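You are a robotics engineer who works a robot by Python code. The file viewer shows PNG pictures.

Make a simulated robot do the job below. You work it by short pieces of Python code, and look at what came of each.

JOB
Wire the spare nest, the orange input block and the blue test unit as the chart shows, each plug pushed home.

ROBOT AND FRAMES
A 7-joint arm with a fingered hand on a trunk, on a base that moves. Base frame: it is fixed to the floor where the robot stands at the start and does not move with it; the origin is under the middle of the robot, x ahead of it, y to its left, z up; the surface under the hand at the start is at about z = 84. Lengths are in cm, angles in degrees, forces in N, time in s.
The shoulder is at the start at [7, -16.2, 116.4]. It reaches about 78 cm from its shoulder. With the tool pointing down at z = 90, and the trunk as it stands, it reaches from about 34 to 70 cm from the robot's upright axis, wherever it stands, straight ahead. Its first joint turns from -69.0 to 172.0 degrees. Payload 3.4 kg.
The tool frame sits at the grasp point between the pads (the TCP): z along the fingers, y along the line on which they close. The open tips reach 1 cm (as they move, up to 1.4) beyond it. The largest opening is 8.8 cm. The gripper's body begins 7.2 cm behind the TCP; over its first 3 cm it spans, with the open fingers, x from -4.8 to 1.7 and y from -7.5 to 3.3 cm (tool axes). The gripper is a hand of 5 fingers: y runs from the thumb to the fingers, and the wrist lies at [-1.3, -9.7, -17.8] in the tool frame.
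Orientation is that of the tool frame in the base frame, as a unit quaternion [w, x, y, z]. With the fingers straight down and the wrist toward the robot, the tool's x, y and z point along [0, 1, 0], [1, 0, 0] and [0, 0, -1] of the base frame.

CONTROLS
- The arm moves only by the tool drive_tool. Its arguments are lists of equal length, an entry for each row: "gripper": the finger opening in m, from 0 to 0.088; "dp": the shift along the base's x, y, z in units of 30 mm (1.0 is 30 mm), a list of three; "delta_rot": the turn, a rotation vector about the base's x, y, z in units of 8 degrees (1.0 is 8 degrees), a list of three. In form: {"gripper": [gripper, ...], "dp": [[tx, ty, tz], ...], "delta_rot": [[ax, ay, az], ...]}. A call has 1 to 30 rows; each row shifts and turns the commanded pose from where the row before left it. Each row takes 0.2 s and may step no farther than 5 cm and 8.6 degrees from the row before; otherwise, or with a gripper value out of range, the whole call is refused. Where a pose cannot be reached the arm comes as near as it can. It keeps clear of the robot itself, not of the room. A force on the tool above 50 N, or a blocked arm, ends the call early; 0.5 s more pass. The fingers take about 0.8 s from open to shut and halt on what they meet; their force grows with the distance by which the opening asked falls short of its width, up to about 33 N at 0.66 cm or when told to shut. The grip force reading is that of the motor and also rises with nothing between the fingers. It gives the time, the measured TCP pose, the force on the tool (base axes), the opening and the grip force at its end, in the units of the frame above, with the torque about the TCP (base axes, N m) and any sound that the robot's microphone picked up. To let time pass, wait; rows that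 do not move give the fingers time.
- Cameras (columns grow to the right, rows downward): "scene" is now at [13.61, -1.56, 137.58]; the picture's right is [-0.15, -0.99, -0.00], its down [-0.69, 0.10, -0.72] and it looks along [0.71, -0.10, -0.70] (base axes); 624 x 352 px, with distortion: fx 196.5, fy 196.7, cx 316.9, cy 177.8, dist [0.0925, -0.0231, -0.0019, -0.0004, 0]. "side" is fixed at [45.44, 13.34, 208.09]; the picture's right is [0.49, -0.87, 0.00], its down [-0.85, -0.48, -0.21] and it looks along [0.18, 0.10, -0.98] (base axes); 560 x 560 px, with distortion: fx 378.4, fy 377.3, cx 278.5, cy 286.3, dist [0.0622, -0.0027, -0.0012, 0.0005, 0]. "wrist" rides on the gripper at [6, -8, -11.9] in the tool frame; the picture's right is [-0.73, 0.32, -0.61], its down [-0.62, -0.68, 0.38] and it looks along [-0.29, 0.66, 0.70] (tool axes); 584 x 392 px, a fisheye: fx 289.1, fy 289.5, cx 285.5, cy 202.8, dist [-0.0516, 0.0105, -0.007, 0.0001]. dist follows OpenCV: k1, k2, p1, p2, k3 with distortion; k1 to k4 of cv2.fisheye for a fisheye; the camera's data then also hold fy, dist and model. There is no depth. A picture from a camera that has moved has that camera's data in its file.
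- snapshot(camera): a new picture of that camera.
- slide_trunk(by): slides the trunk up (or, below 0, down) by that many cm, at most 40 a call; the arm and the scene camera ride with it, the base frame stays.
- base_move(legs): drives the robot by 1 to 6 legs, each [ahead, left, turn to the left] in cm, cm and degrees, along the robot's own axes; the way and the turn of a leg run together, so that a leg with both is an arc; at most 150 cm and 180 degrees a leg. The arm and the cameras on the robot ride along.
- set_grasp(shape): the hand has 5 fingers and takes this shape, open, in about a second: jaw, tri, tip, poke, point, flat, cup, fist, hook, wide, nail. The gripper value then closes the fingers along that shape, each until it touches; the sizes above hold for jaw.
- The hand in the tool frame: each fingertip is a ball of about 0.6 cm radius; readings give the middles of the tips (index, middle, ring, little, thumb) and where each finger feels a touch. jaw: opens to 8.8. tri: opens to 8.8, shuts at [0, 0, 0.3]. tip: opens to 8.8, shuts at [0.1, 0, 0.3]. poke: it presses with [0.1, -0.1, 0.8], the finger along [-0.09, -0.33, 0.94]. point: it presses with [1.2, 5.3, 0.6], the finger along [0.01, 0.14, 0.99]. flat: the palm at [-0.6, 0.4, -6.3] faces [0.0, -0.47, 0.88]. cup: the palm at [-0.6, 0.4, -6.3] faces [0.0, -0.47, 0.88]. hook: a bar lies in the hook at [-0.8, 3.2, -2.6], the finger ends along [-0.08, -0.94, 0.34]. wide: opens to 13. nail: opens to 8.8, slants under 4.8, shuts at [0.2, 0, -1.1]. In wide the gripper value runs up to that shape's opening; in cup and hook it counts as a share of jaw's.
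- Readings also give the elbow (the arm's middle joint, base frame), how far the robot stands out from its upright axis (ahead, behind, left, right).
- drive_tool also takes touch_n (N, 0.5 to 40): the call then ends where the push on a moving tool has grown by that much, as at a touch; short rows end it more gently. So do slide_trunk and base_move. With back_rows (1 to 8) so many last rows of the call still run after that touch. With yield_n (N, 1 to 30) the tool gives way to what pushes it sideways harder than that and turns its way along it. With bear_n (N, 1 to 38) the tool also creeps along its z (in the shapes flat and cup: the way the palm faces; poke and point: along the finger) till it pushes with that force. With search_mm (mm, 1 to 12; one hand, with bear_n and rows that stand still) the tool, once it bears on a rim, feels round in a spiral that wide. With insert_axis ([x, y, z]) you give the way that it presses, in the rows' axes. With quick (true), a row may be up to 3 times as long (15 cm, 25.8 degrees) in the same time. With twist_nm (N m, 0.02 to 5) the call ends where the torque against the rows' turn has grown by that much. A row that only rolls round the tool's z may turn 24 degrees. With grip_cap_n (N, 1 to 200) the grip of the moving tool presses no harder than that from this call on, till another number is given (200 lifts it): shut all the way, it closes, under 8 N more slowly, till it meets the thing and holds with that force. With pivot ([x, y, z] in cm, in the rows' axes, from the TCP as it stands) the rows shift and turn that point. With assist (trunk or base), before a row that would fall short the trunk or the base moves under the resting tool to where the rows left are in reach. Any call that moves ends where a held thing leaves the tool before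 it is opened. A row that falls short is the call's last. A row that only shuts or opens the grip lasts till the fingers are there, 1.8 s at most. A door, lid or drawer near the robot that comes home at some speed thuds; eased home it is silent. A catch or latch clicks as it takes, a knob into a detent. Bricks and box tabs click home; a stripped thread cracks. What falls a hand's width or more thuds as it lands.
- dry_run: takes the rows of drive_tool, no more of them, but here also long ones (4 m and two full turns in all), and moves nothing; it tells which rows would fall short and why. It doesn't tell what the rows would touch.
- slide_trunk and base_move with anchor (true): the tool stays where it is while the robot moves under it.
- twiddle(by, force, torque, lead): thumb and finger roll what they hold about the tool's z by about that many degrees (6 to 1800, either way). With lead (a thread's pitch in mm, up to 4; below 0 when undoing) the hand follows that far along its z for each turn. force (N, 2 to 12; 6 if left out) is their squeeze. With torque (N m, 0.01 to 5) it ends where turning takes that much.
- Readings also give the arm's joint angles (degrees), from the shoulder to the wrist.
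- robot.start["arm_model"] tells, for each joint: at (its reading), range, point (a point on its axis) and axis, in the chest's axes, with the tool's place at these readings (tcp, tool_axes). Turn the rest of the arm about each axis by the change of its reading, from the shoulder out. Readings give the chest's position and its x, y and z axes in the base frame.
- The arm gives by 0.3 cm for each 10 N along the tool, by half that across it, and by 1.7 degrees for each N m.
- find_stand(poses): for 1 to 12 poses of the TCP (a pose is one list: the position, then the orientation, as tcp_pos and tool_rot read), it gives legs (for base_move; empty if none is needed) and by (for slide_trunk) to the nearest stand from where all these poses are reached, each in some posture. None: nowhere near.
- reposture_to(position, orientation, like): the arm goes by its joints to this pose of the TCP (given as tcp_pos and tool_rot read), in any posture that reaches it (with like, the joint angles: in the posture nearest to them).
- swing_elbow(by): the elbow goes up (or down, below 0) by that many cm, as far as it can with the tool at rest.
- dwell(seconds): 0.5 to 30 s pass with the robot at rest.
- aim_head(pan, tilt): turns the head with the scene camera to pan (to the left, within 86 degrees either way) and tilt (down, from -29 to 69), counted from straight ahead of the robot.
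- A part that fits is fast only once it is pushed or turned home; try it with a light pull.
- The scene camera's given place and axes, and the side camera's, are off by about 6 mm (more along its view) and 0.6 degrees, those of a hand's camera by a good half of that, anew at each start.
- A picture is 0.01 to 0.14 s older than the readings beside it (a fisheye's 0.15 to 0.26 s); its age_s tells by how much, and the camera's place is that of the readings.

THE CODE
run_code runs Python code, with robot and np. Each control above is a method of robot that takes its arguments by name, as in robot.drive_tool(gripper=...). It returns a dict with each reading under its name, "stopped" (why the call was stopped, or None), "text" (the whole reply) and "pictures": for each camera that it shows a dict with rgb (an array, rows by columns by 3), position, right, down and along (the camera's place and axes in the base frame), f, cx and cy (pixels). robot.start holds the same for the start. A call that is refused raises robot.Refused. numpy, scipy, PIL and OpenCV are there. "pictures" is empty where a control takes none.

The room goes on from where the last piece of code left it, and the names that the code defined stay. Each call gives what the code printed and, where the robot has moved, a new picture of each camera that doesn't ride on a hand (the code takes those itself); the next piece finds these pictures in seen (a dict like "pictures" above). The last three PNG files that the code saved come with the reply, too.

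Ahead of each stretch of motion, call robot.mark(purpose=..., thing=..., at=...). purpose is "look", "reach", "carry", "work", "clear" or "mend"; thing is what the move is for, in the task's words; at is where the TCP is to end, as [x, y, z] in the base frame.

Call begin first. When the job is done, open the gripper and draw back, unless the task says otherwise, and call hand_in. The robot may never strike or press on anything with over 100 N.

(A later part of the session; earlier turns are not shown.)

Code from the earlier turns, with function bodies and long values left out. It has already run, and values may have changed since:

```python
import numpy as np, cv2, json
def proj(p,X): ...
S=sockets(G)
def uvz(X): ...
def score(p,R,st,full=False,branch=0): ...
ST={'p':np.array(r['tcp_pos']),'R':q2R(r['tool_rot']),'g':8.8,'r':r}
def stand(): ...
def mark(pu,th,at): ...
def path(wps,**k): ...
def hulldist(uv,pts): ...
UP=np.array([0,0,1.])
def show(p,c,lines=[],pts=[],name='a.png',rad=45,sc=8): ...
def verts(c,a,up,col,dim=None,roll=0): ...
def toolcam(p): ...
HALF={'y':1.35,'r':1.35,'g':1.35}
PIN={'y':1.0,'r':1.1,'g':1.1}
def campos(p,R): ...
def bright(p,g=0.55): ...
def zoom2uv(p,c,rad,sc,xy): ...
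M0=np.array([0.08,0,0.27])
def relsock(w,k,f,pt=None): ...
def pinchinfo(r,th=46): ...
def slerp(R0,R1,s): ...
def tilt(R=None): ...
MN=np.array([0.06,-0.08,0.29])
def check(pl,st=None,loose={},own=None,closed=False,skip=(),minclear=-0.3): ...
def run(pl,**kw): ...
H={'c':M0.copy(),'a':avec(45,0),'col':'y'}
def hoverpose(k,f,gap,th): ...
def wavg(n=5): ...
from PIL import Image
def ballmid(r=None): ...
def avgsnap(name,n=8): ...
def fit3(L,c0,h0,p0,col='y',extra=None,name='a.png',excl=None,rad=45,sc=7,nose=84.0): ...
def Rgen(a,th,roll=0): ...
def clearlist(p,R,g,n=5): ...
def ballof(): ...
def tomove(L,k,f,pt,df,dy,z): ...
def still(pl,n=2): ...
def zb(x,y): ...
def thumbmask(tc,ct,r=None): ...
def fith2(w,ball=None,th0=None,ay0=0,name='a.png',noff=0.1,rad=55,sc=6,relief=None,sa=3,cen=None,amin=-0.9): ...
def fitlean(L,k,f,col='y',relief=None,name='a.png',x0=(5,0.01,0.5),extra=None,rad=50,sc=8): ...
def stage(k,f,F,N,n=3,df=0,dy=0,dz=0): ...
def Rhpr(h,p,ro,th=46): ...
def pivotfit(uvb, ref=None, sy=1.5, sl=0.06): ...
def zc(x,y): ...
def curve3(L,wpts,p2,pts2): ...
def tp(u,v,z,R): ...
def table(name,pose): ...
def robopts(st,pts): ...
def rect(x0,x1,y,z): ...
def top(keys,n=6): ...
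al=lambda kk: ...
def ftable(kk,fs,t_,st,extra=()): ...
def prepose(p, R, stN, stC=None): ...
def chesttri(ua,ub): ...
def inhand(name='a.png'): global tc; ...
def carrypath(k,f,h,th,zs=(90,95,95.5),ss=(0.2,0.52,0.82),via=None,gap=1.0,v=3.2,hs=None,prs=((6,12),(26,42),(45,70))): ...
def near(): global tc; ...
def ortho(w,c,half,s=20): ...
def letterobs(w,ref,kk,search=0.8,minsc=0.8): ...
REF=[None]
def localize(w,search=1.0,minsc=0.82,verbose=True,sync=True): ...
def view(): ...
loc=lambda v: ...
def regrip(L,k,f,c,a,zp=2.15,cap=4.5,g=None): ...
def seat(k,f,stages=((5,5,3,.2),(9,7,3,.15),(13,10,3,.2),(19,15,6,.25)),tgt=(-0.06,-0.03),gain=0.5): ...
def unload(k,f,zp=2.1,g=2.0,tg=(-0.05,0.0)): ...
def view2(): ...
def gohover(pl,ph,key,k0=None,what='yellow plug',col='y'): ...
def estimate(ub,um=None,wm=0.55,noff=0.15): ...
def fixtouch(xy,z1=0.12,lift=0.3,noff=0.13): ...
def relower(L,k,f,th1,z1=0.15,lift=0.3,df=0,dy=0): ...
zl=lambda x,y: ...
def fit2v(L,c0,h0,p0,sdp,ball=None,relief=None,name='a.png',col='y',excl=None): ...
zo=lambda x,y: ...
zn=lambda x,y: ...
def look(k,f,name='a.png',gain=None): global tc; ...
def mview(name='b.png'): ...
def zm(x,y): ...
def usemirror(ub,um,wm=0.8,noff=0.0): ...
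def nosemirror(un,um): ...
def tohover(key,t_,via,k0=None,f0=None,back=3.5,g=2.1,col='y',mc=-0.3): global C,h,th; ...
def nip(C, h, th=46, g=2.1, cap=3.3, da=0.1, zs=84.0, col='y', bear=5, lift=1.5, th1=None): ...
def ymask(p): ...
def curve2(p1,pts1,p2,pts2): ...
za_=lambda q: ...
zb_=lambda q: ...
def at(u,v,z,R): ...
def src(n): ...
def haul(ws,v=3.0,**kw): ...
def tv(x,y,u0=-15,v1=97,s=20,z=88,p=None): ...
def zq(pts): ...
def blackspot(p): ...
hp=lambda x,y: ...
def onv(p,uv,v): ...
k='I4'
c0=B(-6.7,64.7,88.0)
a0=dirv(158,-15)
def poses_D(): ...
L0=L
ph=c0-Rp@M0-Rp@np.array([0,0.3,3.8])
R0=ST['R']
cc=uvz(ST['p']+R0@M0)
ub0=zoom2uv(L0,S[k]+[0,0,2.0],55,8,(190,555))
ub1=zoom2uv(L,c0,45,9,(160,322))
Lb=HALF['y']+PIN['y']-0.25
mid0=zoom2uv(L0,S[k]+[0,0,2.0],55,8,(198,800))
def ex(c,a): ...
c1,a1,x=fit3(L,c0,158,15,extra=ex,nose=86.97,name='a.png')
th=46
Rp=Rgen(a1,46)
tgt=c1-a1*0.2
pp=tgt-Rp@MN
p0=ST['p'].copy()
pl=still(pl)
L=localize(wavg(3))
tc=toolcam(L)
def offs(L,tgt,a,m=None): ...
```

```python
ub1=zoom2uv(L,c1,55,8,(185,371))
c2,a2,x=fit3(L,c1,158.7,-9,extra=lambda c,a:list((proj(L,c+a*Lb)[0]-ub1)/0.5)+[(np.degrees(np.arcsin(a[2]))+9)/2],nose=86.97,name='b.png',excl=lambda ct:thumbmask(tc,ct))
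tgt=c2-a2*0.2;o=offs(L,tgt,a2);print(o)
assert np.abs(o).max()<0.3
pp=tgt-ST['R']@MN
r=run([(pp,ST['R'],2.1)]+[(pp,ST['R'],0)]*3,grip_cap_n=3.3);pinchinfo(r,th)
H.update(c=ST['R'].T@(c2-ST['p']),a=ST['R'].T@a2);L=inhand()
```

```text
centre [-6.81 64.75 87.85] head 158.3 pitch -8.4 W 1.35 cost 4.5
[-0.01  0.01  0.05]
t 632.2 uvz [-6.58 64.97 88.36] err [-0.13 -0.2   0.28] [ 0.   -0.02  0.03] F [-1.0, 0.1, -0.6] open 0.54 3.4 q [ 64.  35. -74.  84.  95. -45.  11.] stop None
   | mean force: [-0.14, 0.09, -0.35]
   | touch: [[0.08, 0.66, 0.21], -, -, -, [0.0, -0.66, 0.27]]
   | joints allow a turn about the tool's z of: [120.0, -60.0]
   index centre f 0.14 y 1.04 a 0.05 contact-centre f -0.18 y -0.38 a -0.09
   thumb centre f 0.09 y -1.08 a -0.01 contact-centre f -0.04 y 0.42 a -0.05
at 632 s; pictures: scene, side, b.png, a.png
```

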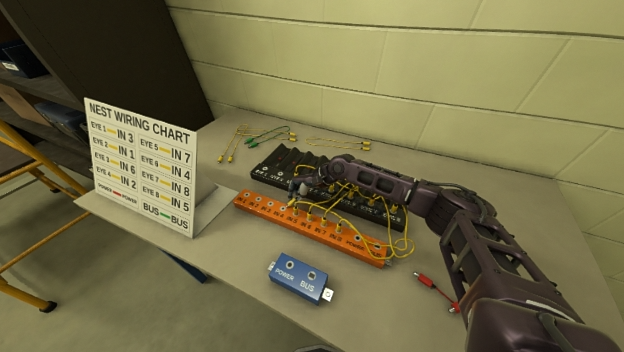

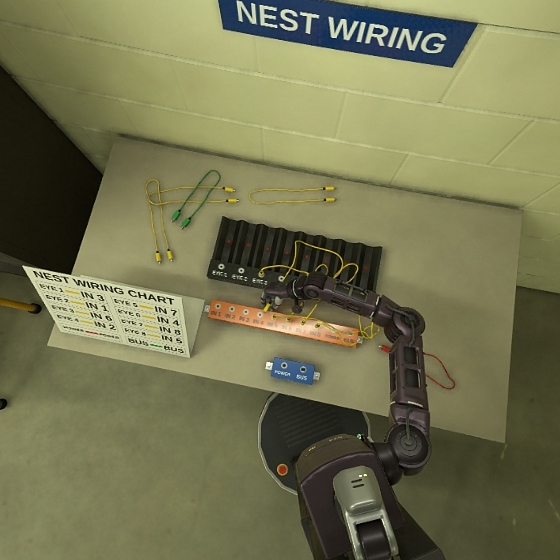

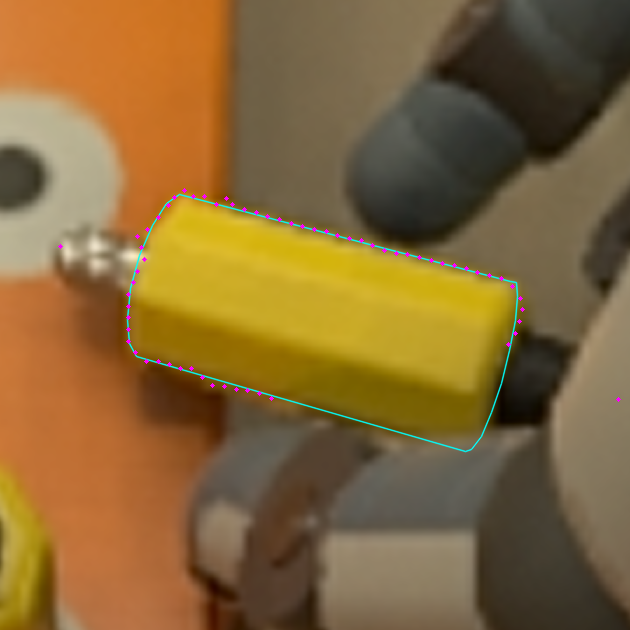

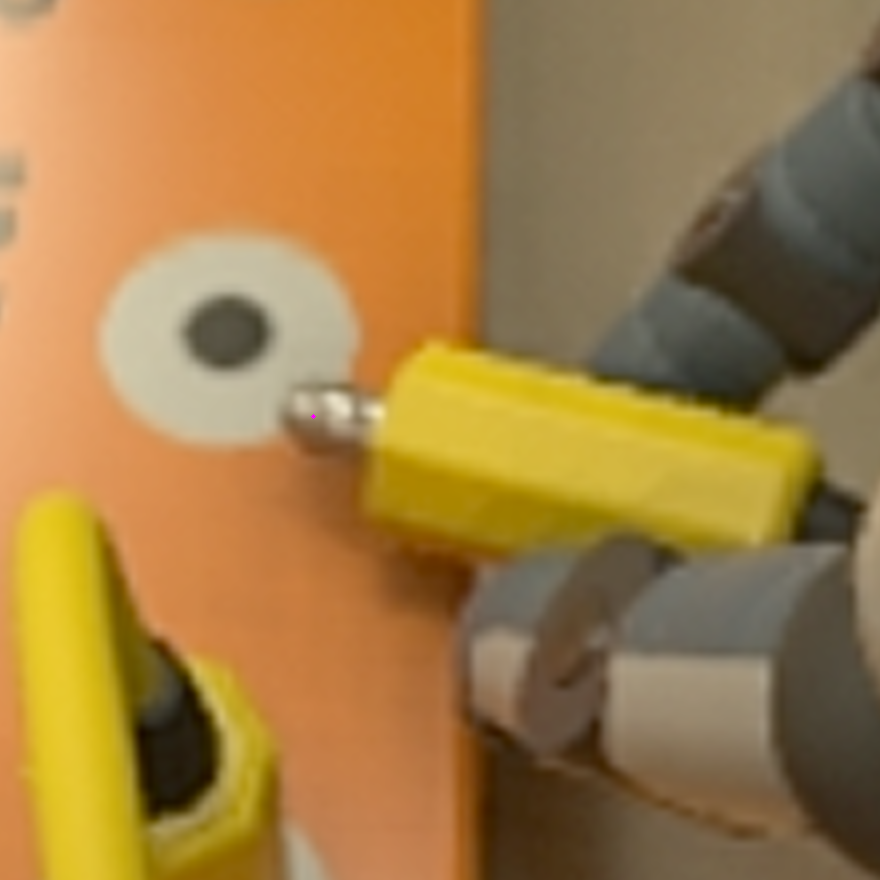

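```python
fith2(L,zb(316,416),None,0,sa=2,name='b.png',noff=-0.1);Href=(H['c'].copy(),H['a'].copy())
f=78;ph,Rh=hoverpose(k,f,1.0,46)
W=[(-7.3,63.8,91,159,17,12),(-8.3,62,94.3,160,34,42),(-8.9,61,94.8,161,54,72),(-8.8,61.3,92.8,161,77,93)]
pl=still(path([at(u,v_,z,Rhpr(h_,p_,r_,46)) for u,v_,z,h_,p_,r_ in W]+[(ph,Rh,0)],blend=1.5,v=3.0))
print([round(float(score(p,R,stand()))) for p,R,_ in pl]);print([campos(p,R).round(0).tolist() for p,R,_ in pl]);check(pl,closed=True)
```

```text
in hand c [0.23 0.02 0.36] theta 46.6 ay -1.4 W 1.33 cost 7.0 along 0.15
[24, 24, 24, 24, 24, 24, 24, 24, 24, 24, 24, 24, 24, 24, 24, 24, 24, 24, 24, 24, 24, 24, 24]
[[2.0, 63.0, 103.0], [3.0, 62.0, 103.0], [4.0, 61.0, 103.0], [5.0, 60.0, 103.0], [5.0, 59.0, 102.0], [6.0, 59.0, 102.0], [6.0, 58.0, 101.0], [7.0, 58.0, 100.0], [7.0, 58.0, 100.0], [8.0, 59.0, 99.0], [8.0, 59.0, 98.0], [8.0, 60.0, 97.0], [8.0, 61.0, 96.0], [8.0, 62.0, 96.0], [8.0, 63.0, 96.0], [8.0, 64.0, 95.0], [7.0, 65.0, 95.0], [7.0, 66.0, 95.0], [7.0, 67.0, 95.0], [7.0, 68.0, 95.0], [6.0, 68.0, 95.0], [6.0, 68.0, 95.0], [6.0, 68.0, 95.0]]
n 23 min score 23.6 clear (0.8, 'ttip/0') at row 0
at 632 s; pictures: scene, side, b.png
```

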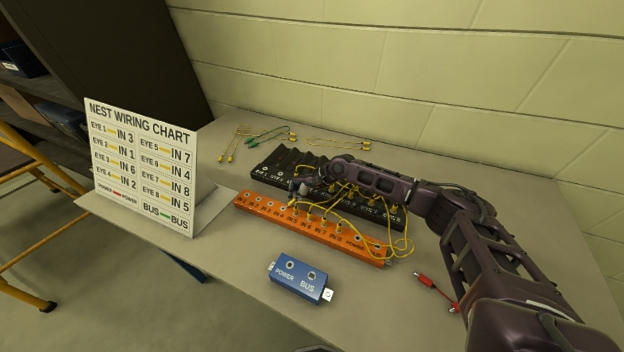

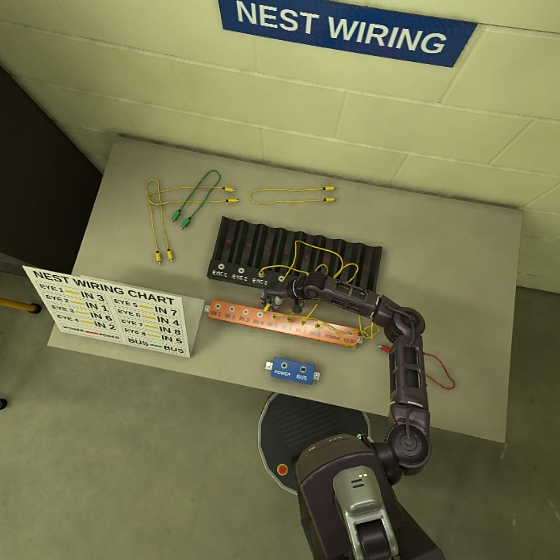

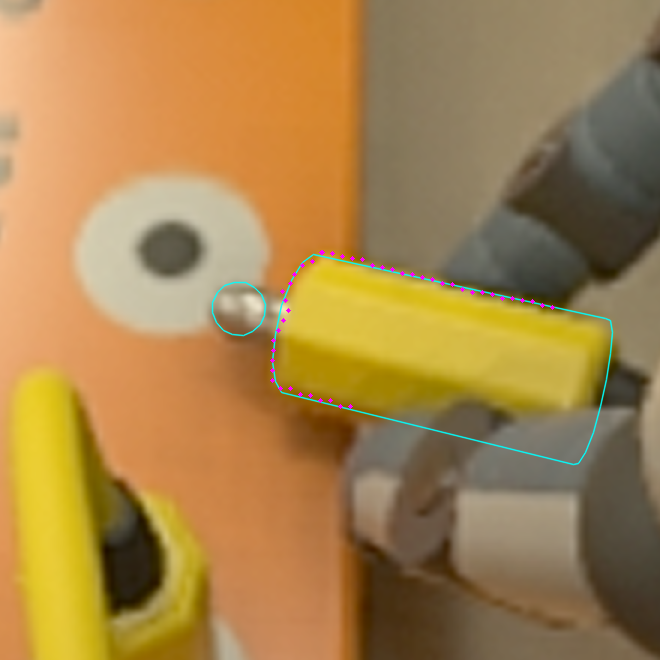

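```python
mark('carry','yellow plug of the EYE 6 lead to IN 4',ph)
r=run(pl,grip_cap_n=3.6);L=look(k,f)
```

```text
t 636.9 uvz [-8.34 61.82 90.63] err [-0.18 -0.32 -0.03] [0.12 0.   0.05] F [-0.2, 0.3, -0.9] open 0.46 3.5 q [  57.   32.  -62.   90.  103.  -57. -112.] stop None
   | mean force: [0.03, 0.11, 0.1]
   | touch: [[0.1, 0.58, 0.28], -, -, -, [-0.07, -0.75, 0.3]]
   | joints allow a turn about the tool's z of: [60.0, -200.0]
   index centre f 0.14 y 1.04 a 0.05 contact-centre f -0.14 y -0.46 a -0.03
   thumb centre f 0.16 y -1.11 a -0.15 contact-centre f -0.03 y 0.36 a 0.06
rings ['I1', 'I3', 'I4'] letters 0 shift uvz [-0.05  0.04 -0.18] rot [-0.05 -0.02  0.08] rms px 0.09
at 637 s; pictures: scene, side, a.png
```

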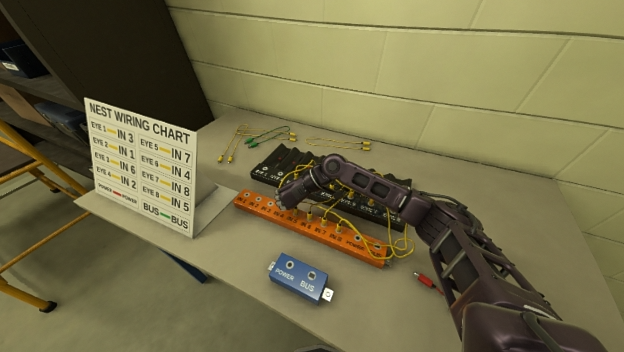

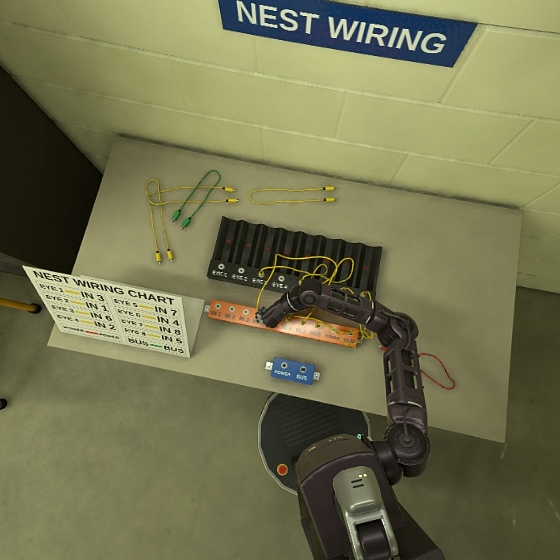

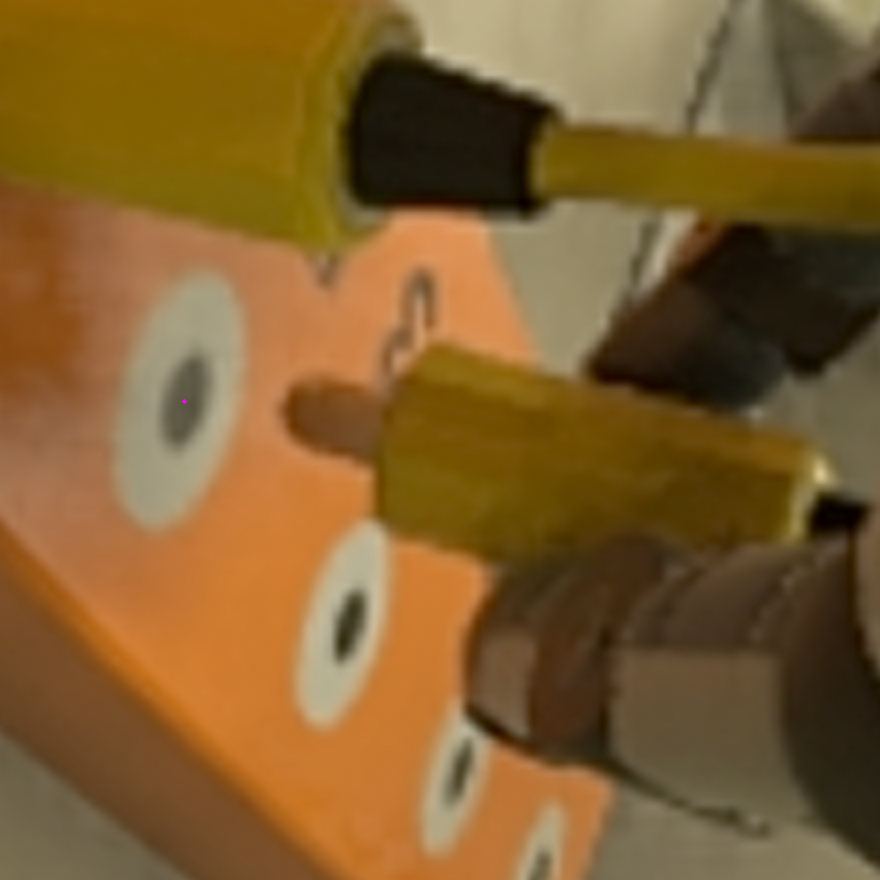

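```python
pivotfit(zb(318,414));print(relsock(L,k,f,ballof()),tilt())
mark('work','yellow plug into IN 4',S[k]+[0,0,2])
p1=tomove(L,k,f,ballof(),-0.06,-0.04,0.38);p0=ST['p'].copy();R=ST['R']
r=run([(p0+(p1-p0)*[1,1,0.5],R,0),(p1,R,0),(p1,R,0)]);pinchinfo(r,th)
L=near()
```

```text
pivot [-0.74 -0.08  0.    0.   -0.  ] theta 45.9 ay -1.5 cost 0.0
[-0.17  0.09  1.08] 1.467686854298429
t 637.7 uvz [-8.43 62.14 90.  ] err [ 0.05 -0.05  0.21] [ 0.05  0.08 -0.14] F [1.5, -1.1, 0.5] open 0.45 3.3 q [  56.   31.  -62.   89.  103.  -57. -113.] stop None
   | touch: [[0.01, 0.71, 0.31], -, -, -, [0.0, -0.63, 0.29]]
   | joints allow a turn about the tool's z of: [60.0, -200.0]
   index centre f 0.14 y 1.04 a 0.05 contact-centre f -0.06 y -0.33 a -0.07
   thumb centre f 0.16 y -1.11 a -0.15 contact-centre f -0.09 y 0.48 a 0.11
rings ['I1', 'I3', 'I4'] letters 8 shift uvz [-0.08 -0.02  0.  ] rot [ 0.11 -0.03  0.2 ] rms px 2.25
F [-1.23 -1.4   0.5 ] model ball [-0.   -0.07  0.59] pinch [ 0.16 -0.07  2.83]
at 638 s; pictures: scene, side, a.png
```

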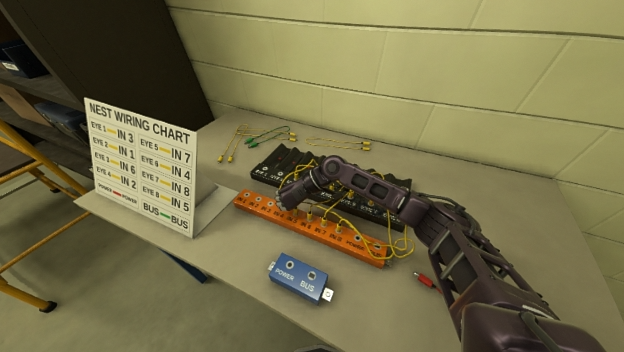

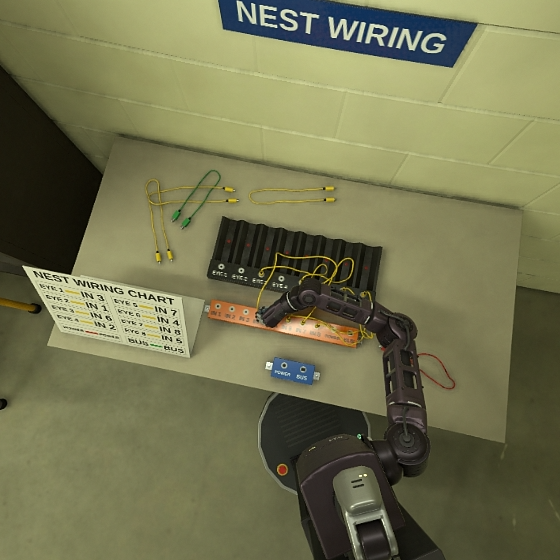

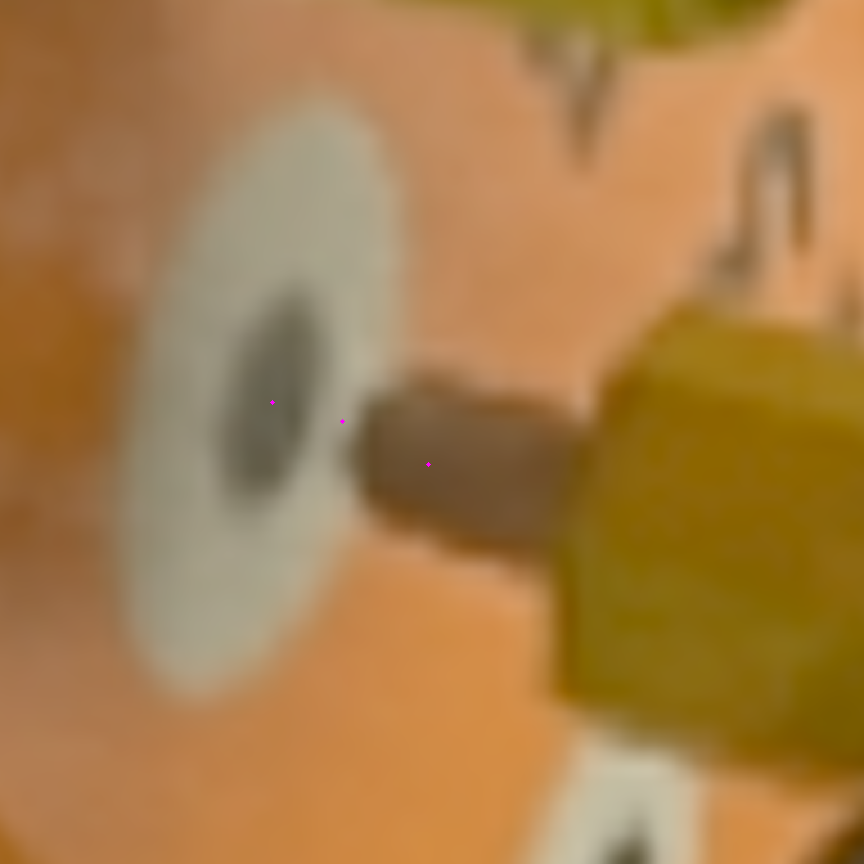

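```python
r=stage(k,f,3,4.2,n=3,df=-0.05,dy=0.03,dz=0.4);REF[0]=None;L=near()
```

```text
t 638.6 uvz [-8.3  61.89 89.53] err [-0.16 -0.24 -0.07] [-0.13  0.05 -0.28] F [-0.5, -0.2, 1.8] open 0.51 4.5 q [  56.   31.  -62.   89.  103.  -57. -113.] stop None
   | mean force: [-0.42, 0.27, 2.49]
   | touch: [[0.08, 0.68, 0.27], -, -, -, [-0.19, -0.54, 0.24]]
   | joints allow a turn about the tool's z of: [60.0, -200.0]
   index centre f 0.21 y 1.09 a 0.04 contact-centre f -0.21 y -0.41 a -0.04
   thumb centre f 0.14 y -1.04 a -0.16 contact-centre f 0.03 y 0.50 a -0.06
rings ['I1'] letters 0 shift uvz [ 0.01  0.06 -0.14] rot [-0.03 -0.01 -0.02] rms px 0.05
F [0.31 0.39 2.49] model ball [-0.2  -0.01  0.01] pinch [-0.    0.05  2.27]
at 639 s; pictures: scene, side, a.png
```

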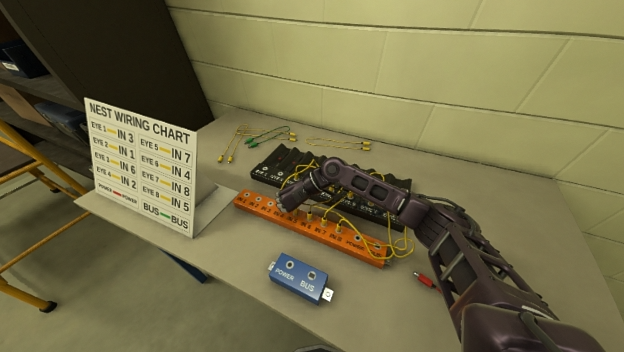

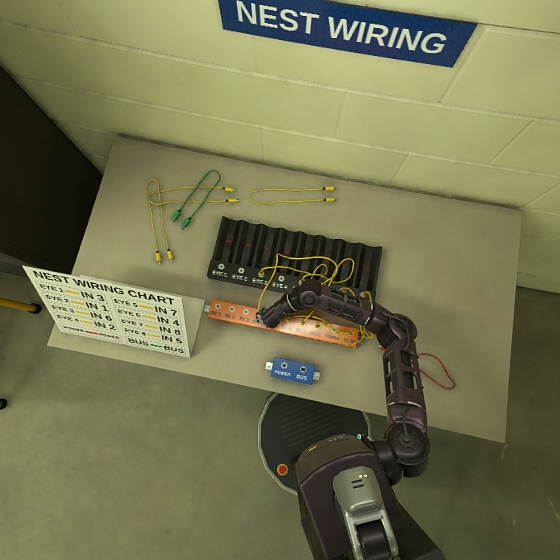

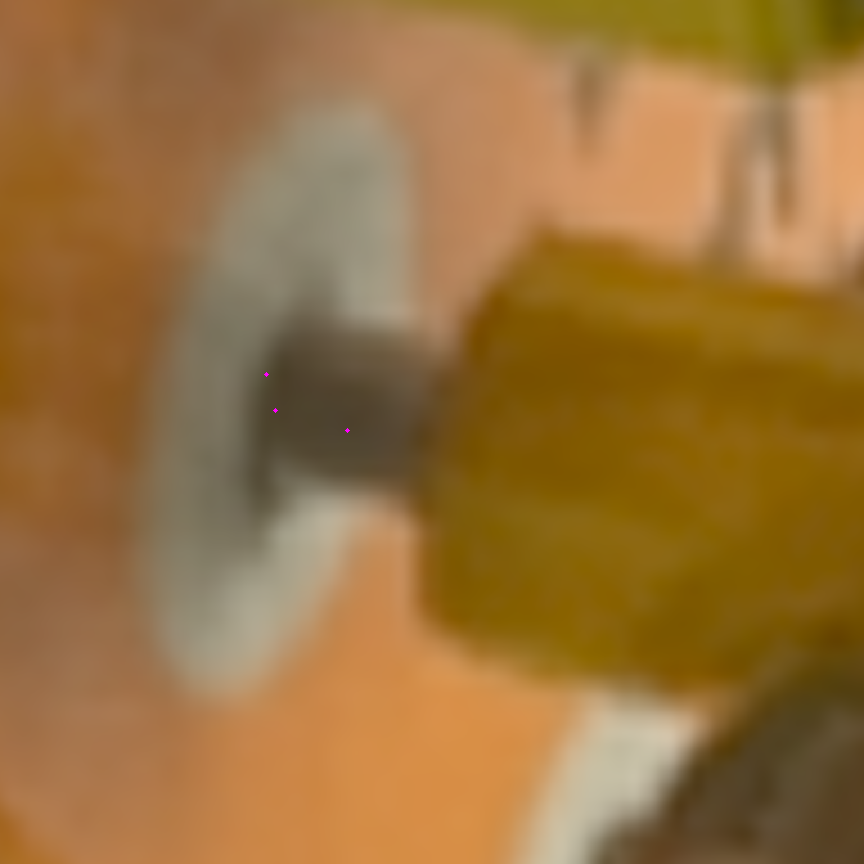

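```python
REF[0]=L
ok,L=seat(k,f,stages=((5.5,5.5,2,.15),(9,7.5,3,.2),(13,10,3,.25),(19,14,6,.25)),tgt=(0.08,-0.1),gain=0.6)
```

```text
t 639.2 uvz [-8.28 62.03 89.49] err [-0.08 -0.13  0.22] [-0.01  0.17  0.11] F [0.4, -0.5, 3.4] open 0.33 5.5 q [  56.   31.  -62.   88.  103.  -57. -114.] stop None
   | touch: [[0.06, 0.79, 0.38], -, -, -, [-0.11, -0.52, 0.18]]
   | joints allow a turn about the tool's z of: [60.0, -200.0]
   index centre f 0.02 y 1.02 a 0.13 contact-centre f 0.07 y -0.23 a -0.07
   thumb centre f 0.14 y -1.04 a -0.16 contact-centre f -0.07 y 0.52 a -0.04
rings ['I1'] letters 10 shift uvz [-0.    0.02 -0.05] rot [-0.23 -0.03 -0.01] rms px 0.37
F [-0.53 -0.35  3.4 ] pinch [-0.1  -0.05  2.26]
t 640.1 uvz [-8.38 62.   89.38] err [-0.15 -0.09  0.11] [ 0.15 -0.13  0.06] F [-1.1, 0.5, 6.7] open 0.2 7.4 q [  55.   31.  -62.   88.  103.  -57. -114.] stop None
   | mean force: [-0.85, 0.24, 6.35]
   | touch: [[0.12, 0.75, 0.35], -, -, -, [-0.19, -0.51, 0.3]]
   | joints allow a turn about the tool's z of: [60.0, -200.0]
   index centre f 0.15 y 1.06 a 0.02 contact-centre f -0.12 y -0.31 a 0.07
   thumb centre f 0.19 y -0.90 a -0.24 contact-centre f 0.02 y 0.39 a 0.07
rings ['I1'] letters 10 shift uvz [ 0.02  0.15 -0.05] rot [0.   0.03 0.08] rms px 0.93
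F [0.32 0.83 6.35] pinch [ 0.06 -0.12  2.17]
t 641.1 uvz [-8.39 62.05 89.15] err [-0.21 -0.06  0.13] [ 0.18 -0.03 -0.11] F [-1.9, 0.6, 10.4] open 0.2 9.6 q [  55.   31.  -62.   88.  103.  -57. -114.] stop None
   | mean force: [-0.93, 0.76, 9.7]
   | touch: [[0.08, 0.76, 0.42], -, -, -, [-0.34, -0.51, 0.23]]
   | joints allow a turn about the tool's z of: [60.0, -200.0]
   index centre f 0.15 y 1.06 a 0.02 contact-centre f -0.04 y -0.30 a 0.09
   thumb centre f 0.33 y -0.90 a -0.34 contact-centre f -0.06 y 0.39 a 0.01
rings [] letters 7 shift uvz [ 0.05  0.16 -0.04] rot [ 0.16  0.03 -0.11] rms px 2.55
F [0.84 0.86 9.7 ] pinch [ 0.17 -0.1   2.03]
t 642.7 uvz [-8.7  62.   88.36] err [-0.35  0.25 -0.47] [ 0.04 -0.07 -0.01] F [-3.6, 7.2, 16.2] open 0.32 14.2 q [  54.   30.  -62.   87.  103.  -56. -116.] stop None
   | mean force: [-2.26, 4.68, 13.77]
   | touch: [[0.11, 0.68, 0.25], -, -, -, [-0.41, -0.25, -0.19]]
   | joints allow a turn about the tool's z of: [60.0, -200.0]
   index centre f -0.03 y 0.91 a 0.16 contact-centre f -0.00 y -0.23 a -0.16
   thumb centre f 0.30 y -0.53 a -0.64 contact-centre f -0.29 y 0.28 a -0.03
rings [] letters 3 shift uvz [-0.08 -0.21 -0.18] rot [0.21 0.04 0.17] rms px 2.50
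F [ 4.86  1.83 13.77] pinch [0.33 0.43 1.18]
side force
at 643 s; pictures: scene, side, a.png
```

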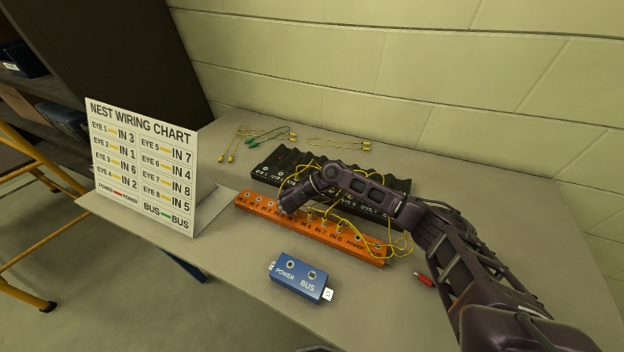

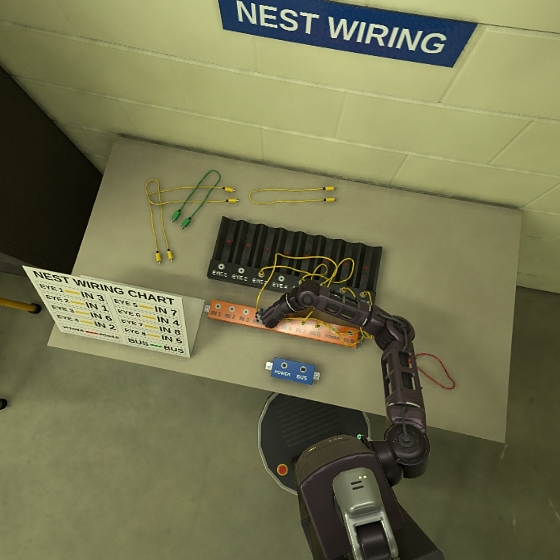

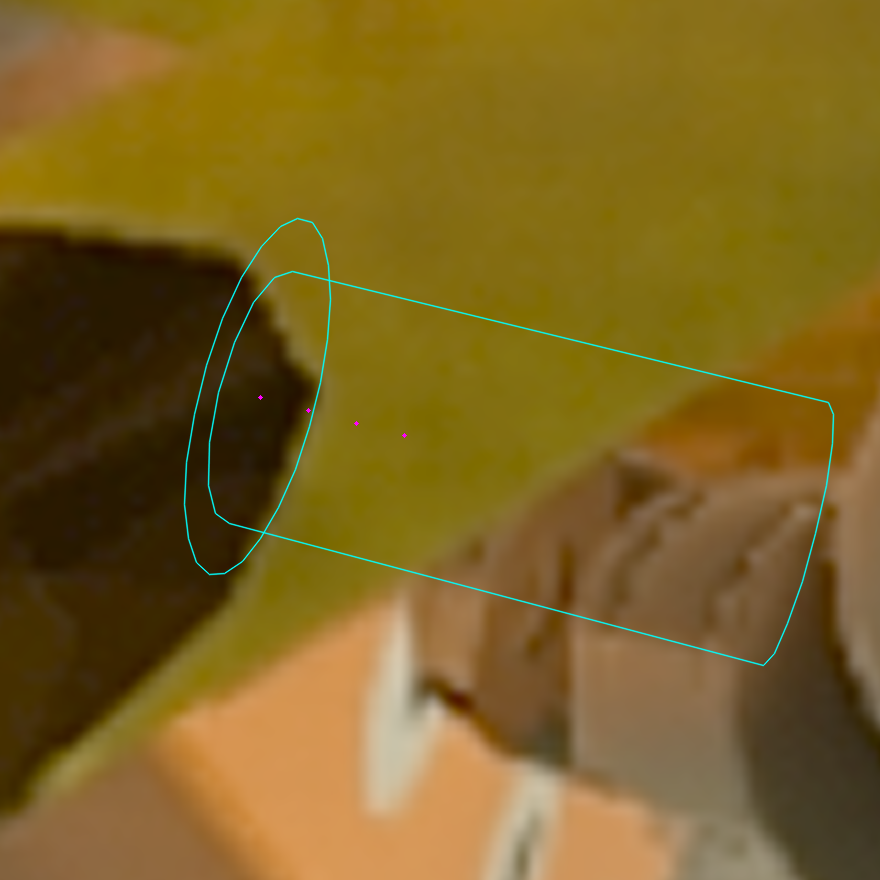

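```python
print(ST['r']['text'][-900:])
Image.fromarray(bright(L,0.8)['rgb']).resize((1168,784),Image.BICUBIC).save('b.png')
Q=avgsnap('scene',8);show(Q,S[k]+[0,0,2],[],[proj(Q,S[k]+np.outer([0,2.7,3.7],UP))],name='c.png',rad=24,sc=18);
P=avgsnap('side',8);show(P,S[k]+[0,0,2],[],[proj(P,S[k]+np.outer([0,2.7,3.7],UP))],name='a.png',rad=20,sc=20);
```

```text
t: 642.7
tcp_pos: [56.68, 26.6, 88.36]
tool_rot: [-0.267, 0.679, -0.619, -0.292]
wrist_force: [-3.6, 7.2, 16.2]
mean force: [-2.26, 4.68, 13.77]
torque: [-0.08, 0.09, -0.04]
opening: 0.32
finger_force: 14.2
shape: tip
fingertips: [[0.22, 0.91, 0.36], [-0.63, -0.16, -4.96], [-2.16, -0.39, -5.47], [-3.12, -0.37, -5.94], [-0.59, -0.53, 0.04]]
touch: [[0.11, 0.68, 0.25], -, -, -, [-0.41, -0.25, -0.19]]
joint angles: [54.2, 30.1, -62.2, 86.7, 102.9, -56.3, -115.9]
elbow: [68.62, -10.9, 100.53]
joints allow a turn about the tool's z of: [60.0, -200.0]
trunk travel left (down, up): [-64.5, 29.5]
robot x, y, heading: [26.64, -15.16, 50.2]
stands out: [55.1, 26.1, 26.1, 37.1]
chest position: [26.46, -15.35, 115.84]
chest axes: [[0.6393, 0.769, 0.0004], [-0.769, 0.6393, 0.0004], [0.0001, -0.0005, 1.0]]
head pan, tilt: [-8.5, 44.2]
at 643 s; pictures: b.png, c.png, a.png
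```

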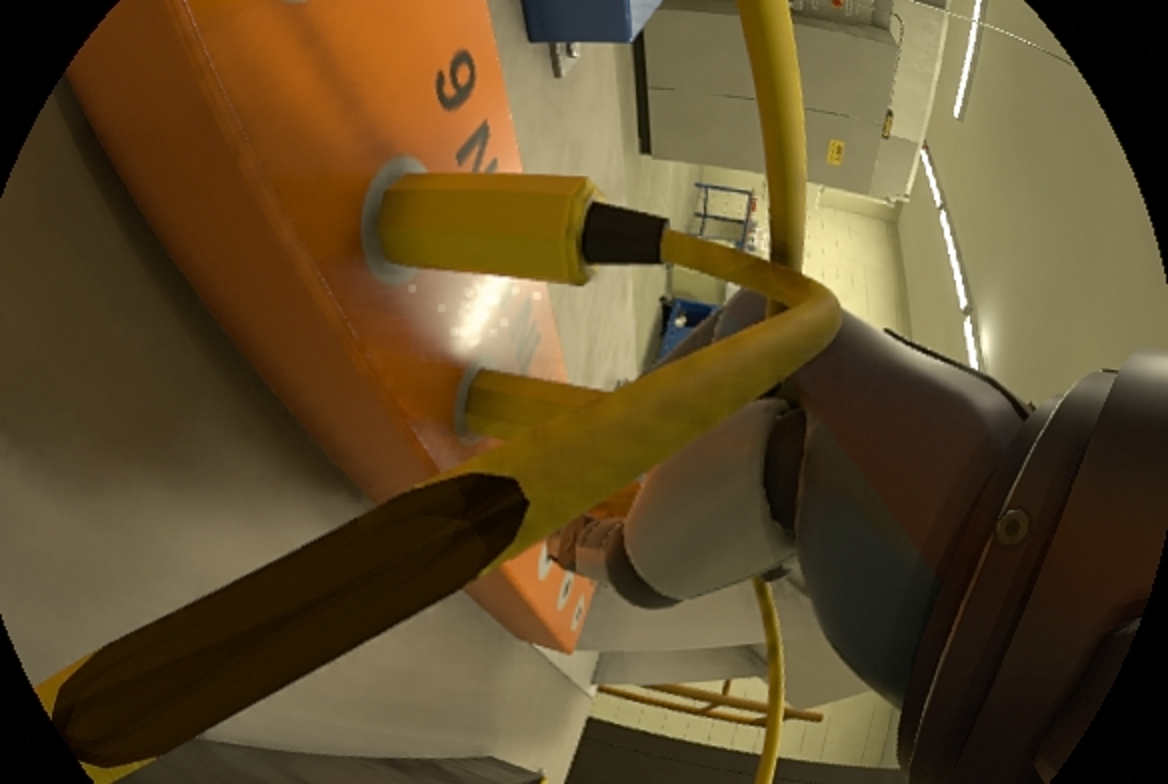

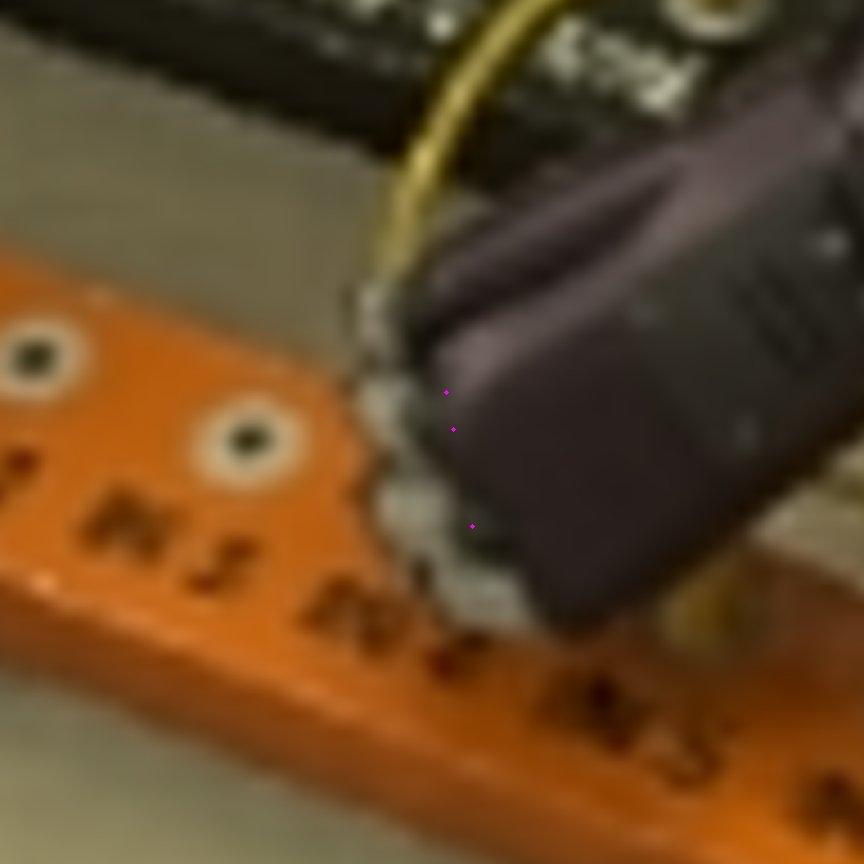

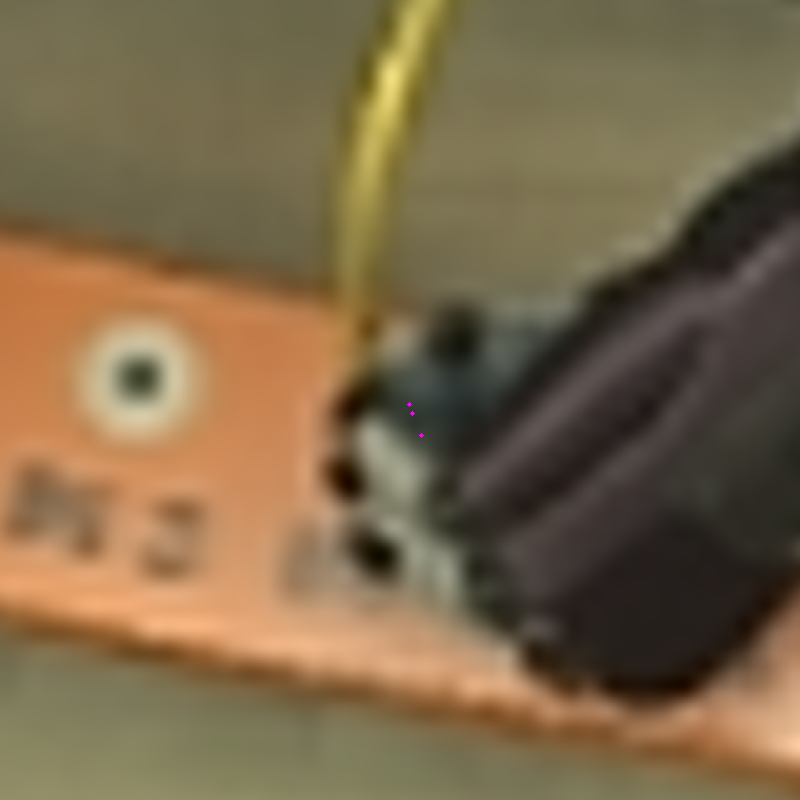

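```python
mark('mend','yellow plug in IN 4',S[k]+[0,0,3.6])
REF[0]=None;L=localize(wavg(2))
r=unload(k,f,zp=3.7,g=2.2);L=view2()
Image.fromarray(bright(L,0.8)['rgb']).resize((1168,784),Image.BICUBIC).save('b.png')
```

```text
no rings
t 645.7 uvz [-8.43 62.   90.62] err [ 0.3  -0.24 -0.68] [-0.73 -0.09 -0.23] F [-0.4, -0.4, 0.0] open 2.37 0.1 q [  56.   31.  -62.   90.  102.  -58. -112.] stop None
   | mean force: [0.14, 0.19, 0.16]
   | joints allow a turn about the tool's z of: [60.0, -200.0]
rings ['I3'] letters 0 shift uvz [ 0.04  0.   -0.15] rot [-0.01 -0.   -0.  ] rms px 0.03
F [ 0.18 -0.16  0.16] pinch [ 0.02 -0.04  3.34]
at 646 s; pictures: scene, side, a.png, b.png
```

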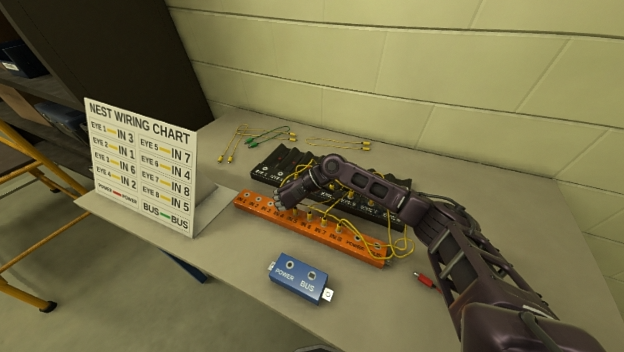

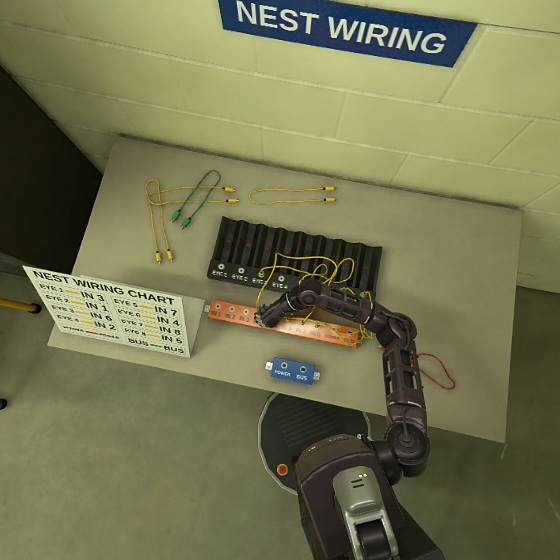

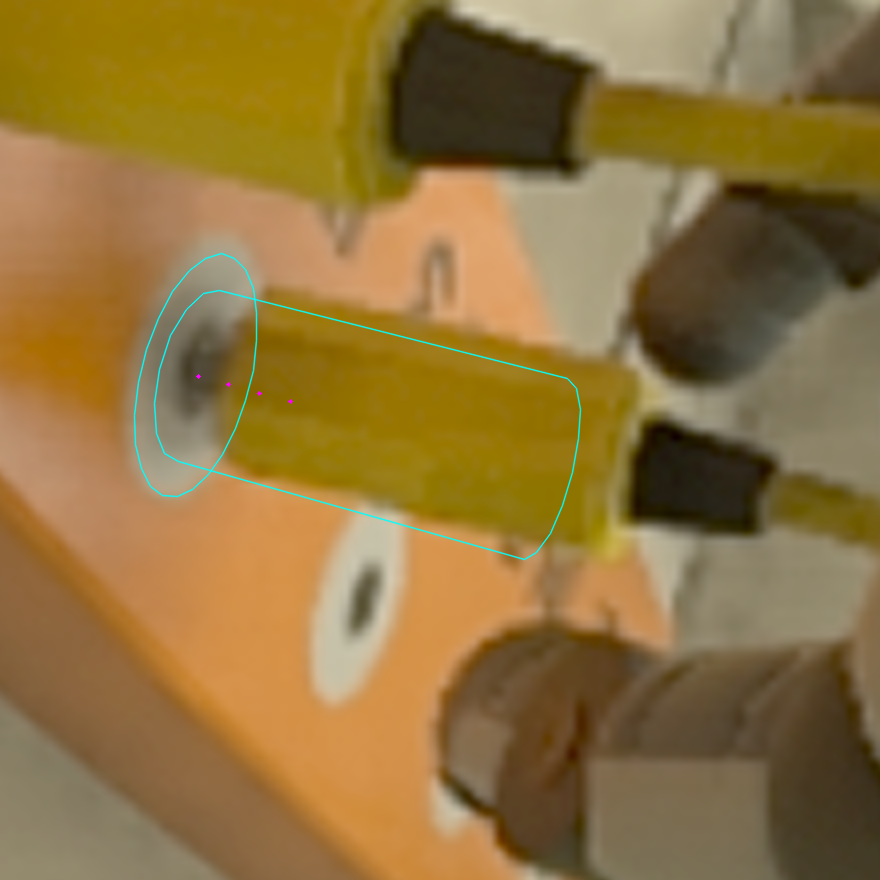

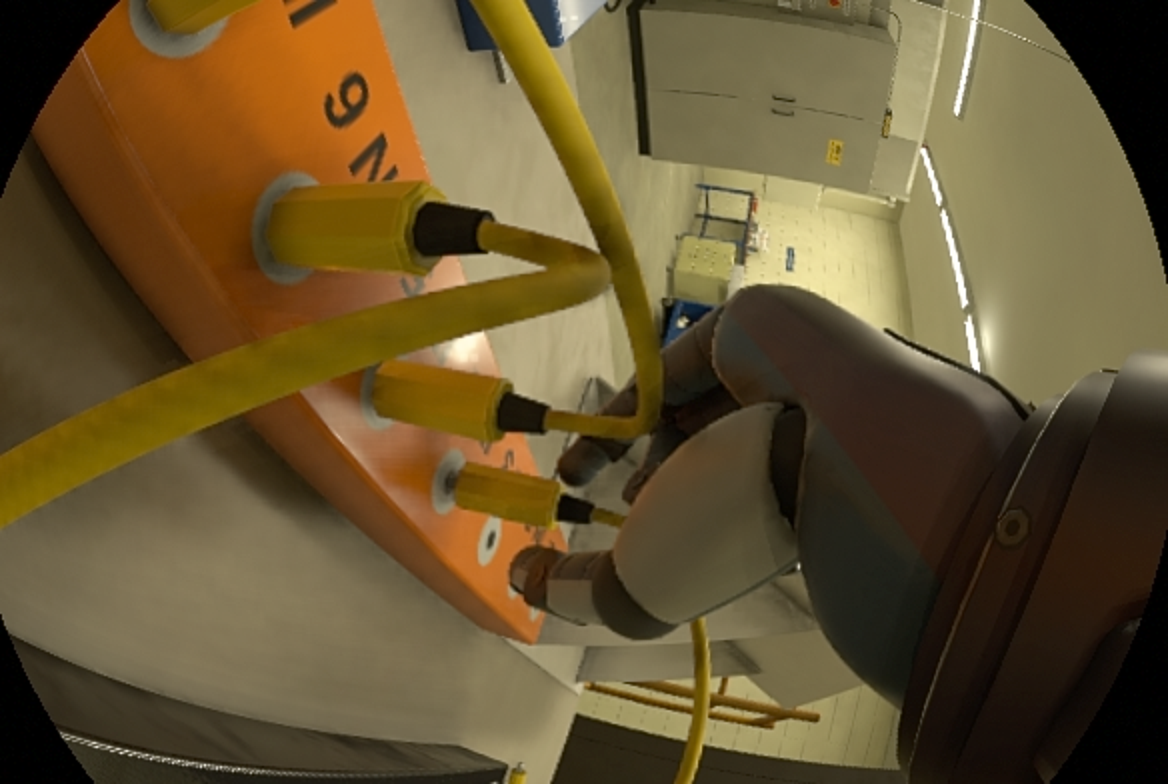

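```python
REF[0]=L
x,c_,a_=fitlean(L,k,f,relief=zoom2uv(L,S[k]+[0,0,2.0],55,8,(768,495)),name='b.png',x0=(1,0.5,0.5))
mark('work','yellow plug into IN 4',S[k]+[0,0,3.2])
r=regrip(L,k,f,c_,a_,zp=x[2]+3.35,cap=5);L=view2()
```

```text
lean f 6.9 y 7.7 gap 0.45 W 1.43 cost 23.3 sd [1.24 0.82 0.01 0.02]
t 648.2 uvz [-9.13 61.58 91.1 ] err [-0.06  0.07  0.18] [-0.02  0.01 -0.02] F [-0.1, 1.3, 0.9] open 0.21 3.1 q [  57.   30.  -62.   90.  102.  -58. -110.] stop None
   | mean force: [0.09, 0.22, 0.37]
   | touch: [[0.5, 0.02, 0.24], -, -, -, [0.35, -0.47, 0.0]]
   | joints allow a turn about the tool's z of: [60.0, -200.0]
   index centre f -0.02 y 0.17 a 0.11 contact-centre f -0.29 y -0.15 a 0.17
   thumb centre f 0.02 y -0.86 a -0.12 contact-centre f -0.40 y 0.39 a 0.13
rings ['I1', 'I2', 'I3'] letters 7 shift uvz [ 0.08  0.1  -0.18] rot [-0.11  0.01  0.1 ] rms px 3.54
F [ 0.21 -0.11  0.37] pinch [0.39 0.12 3.74]
at 648 s; pictures: scene, side, b.png, a.png
```

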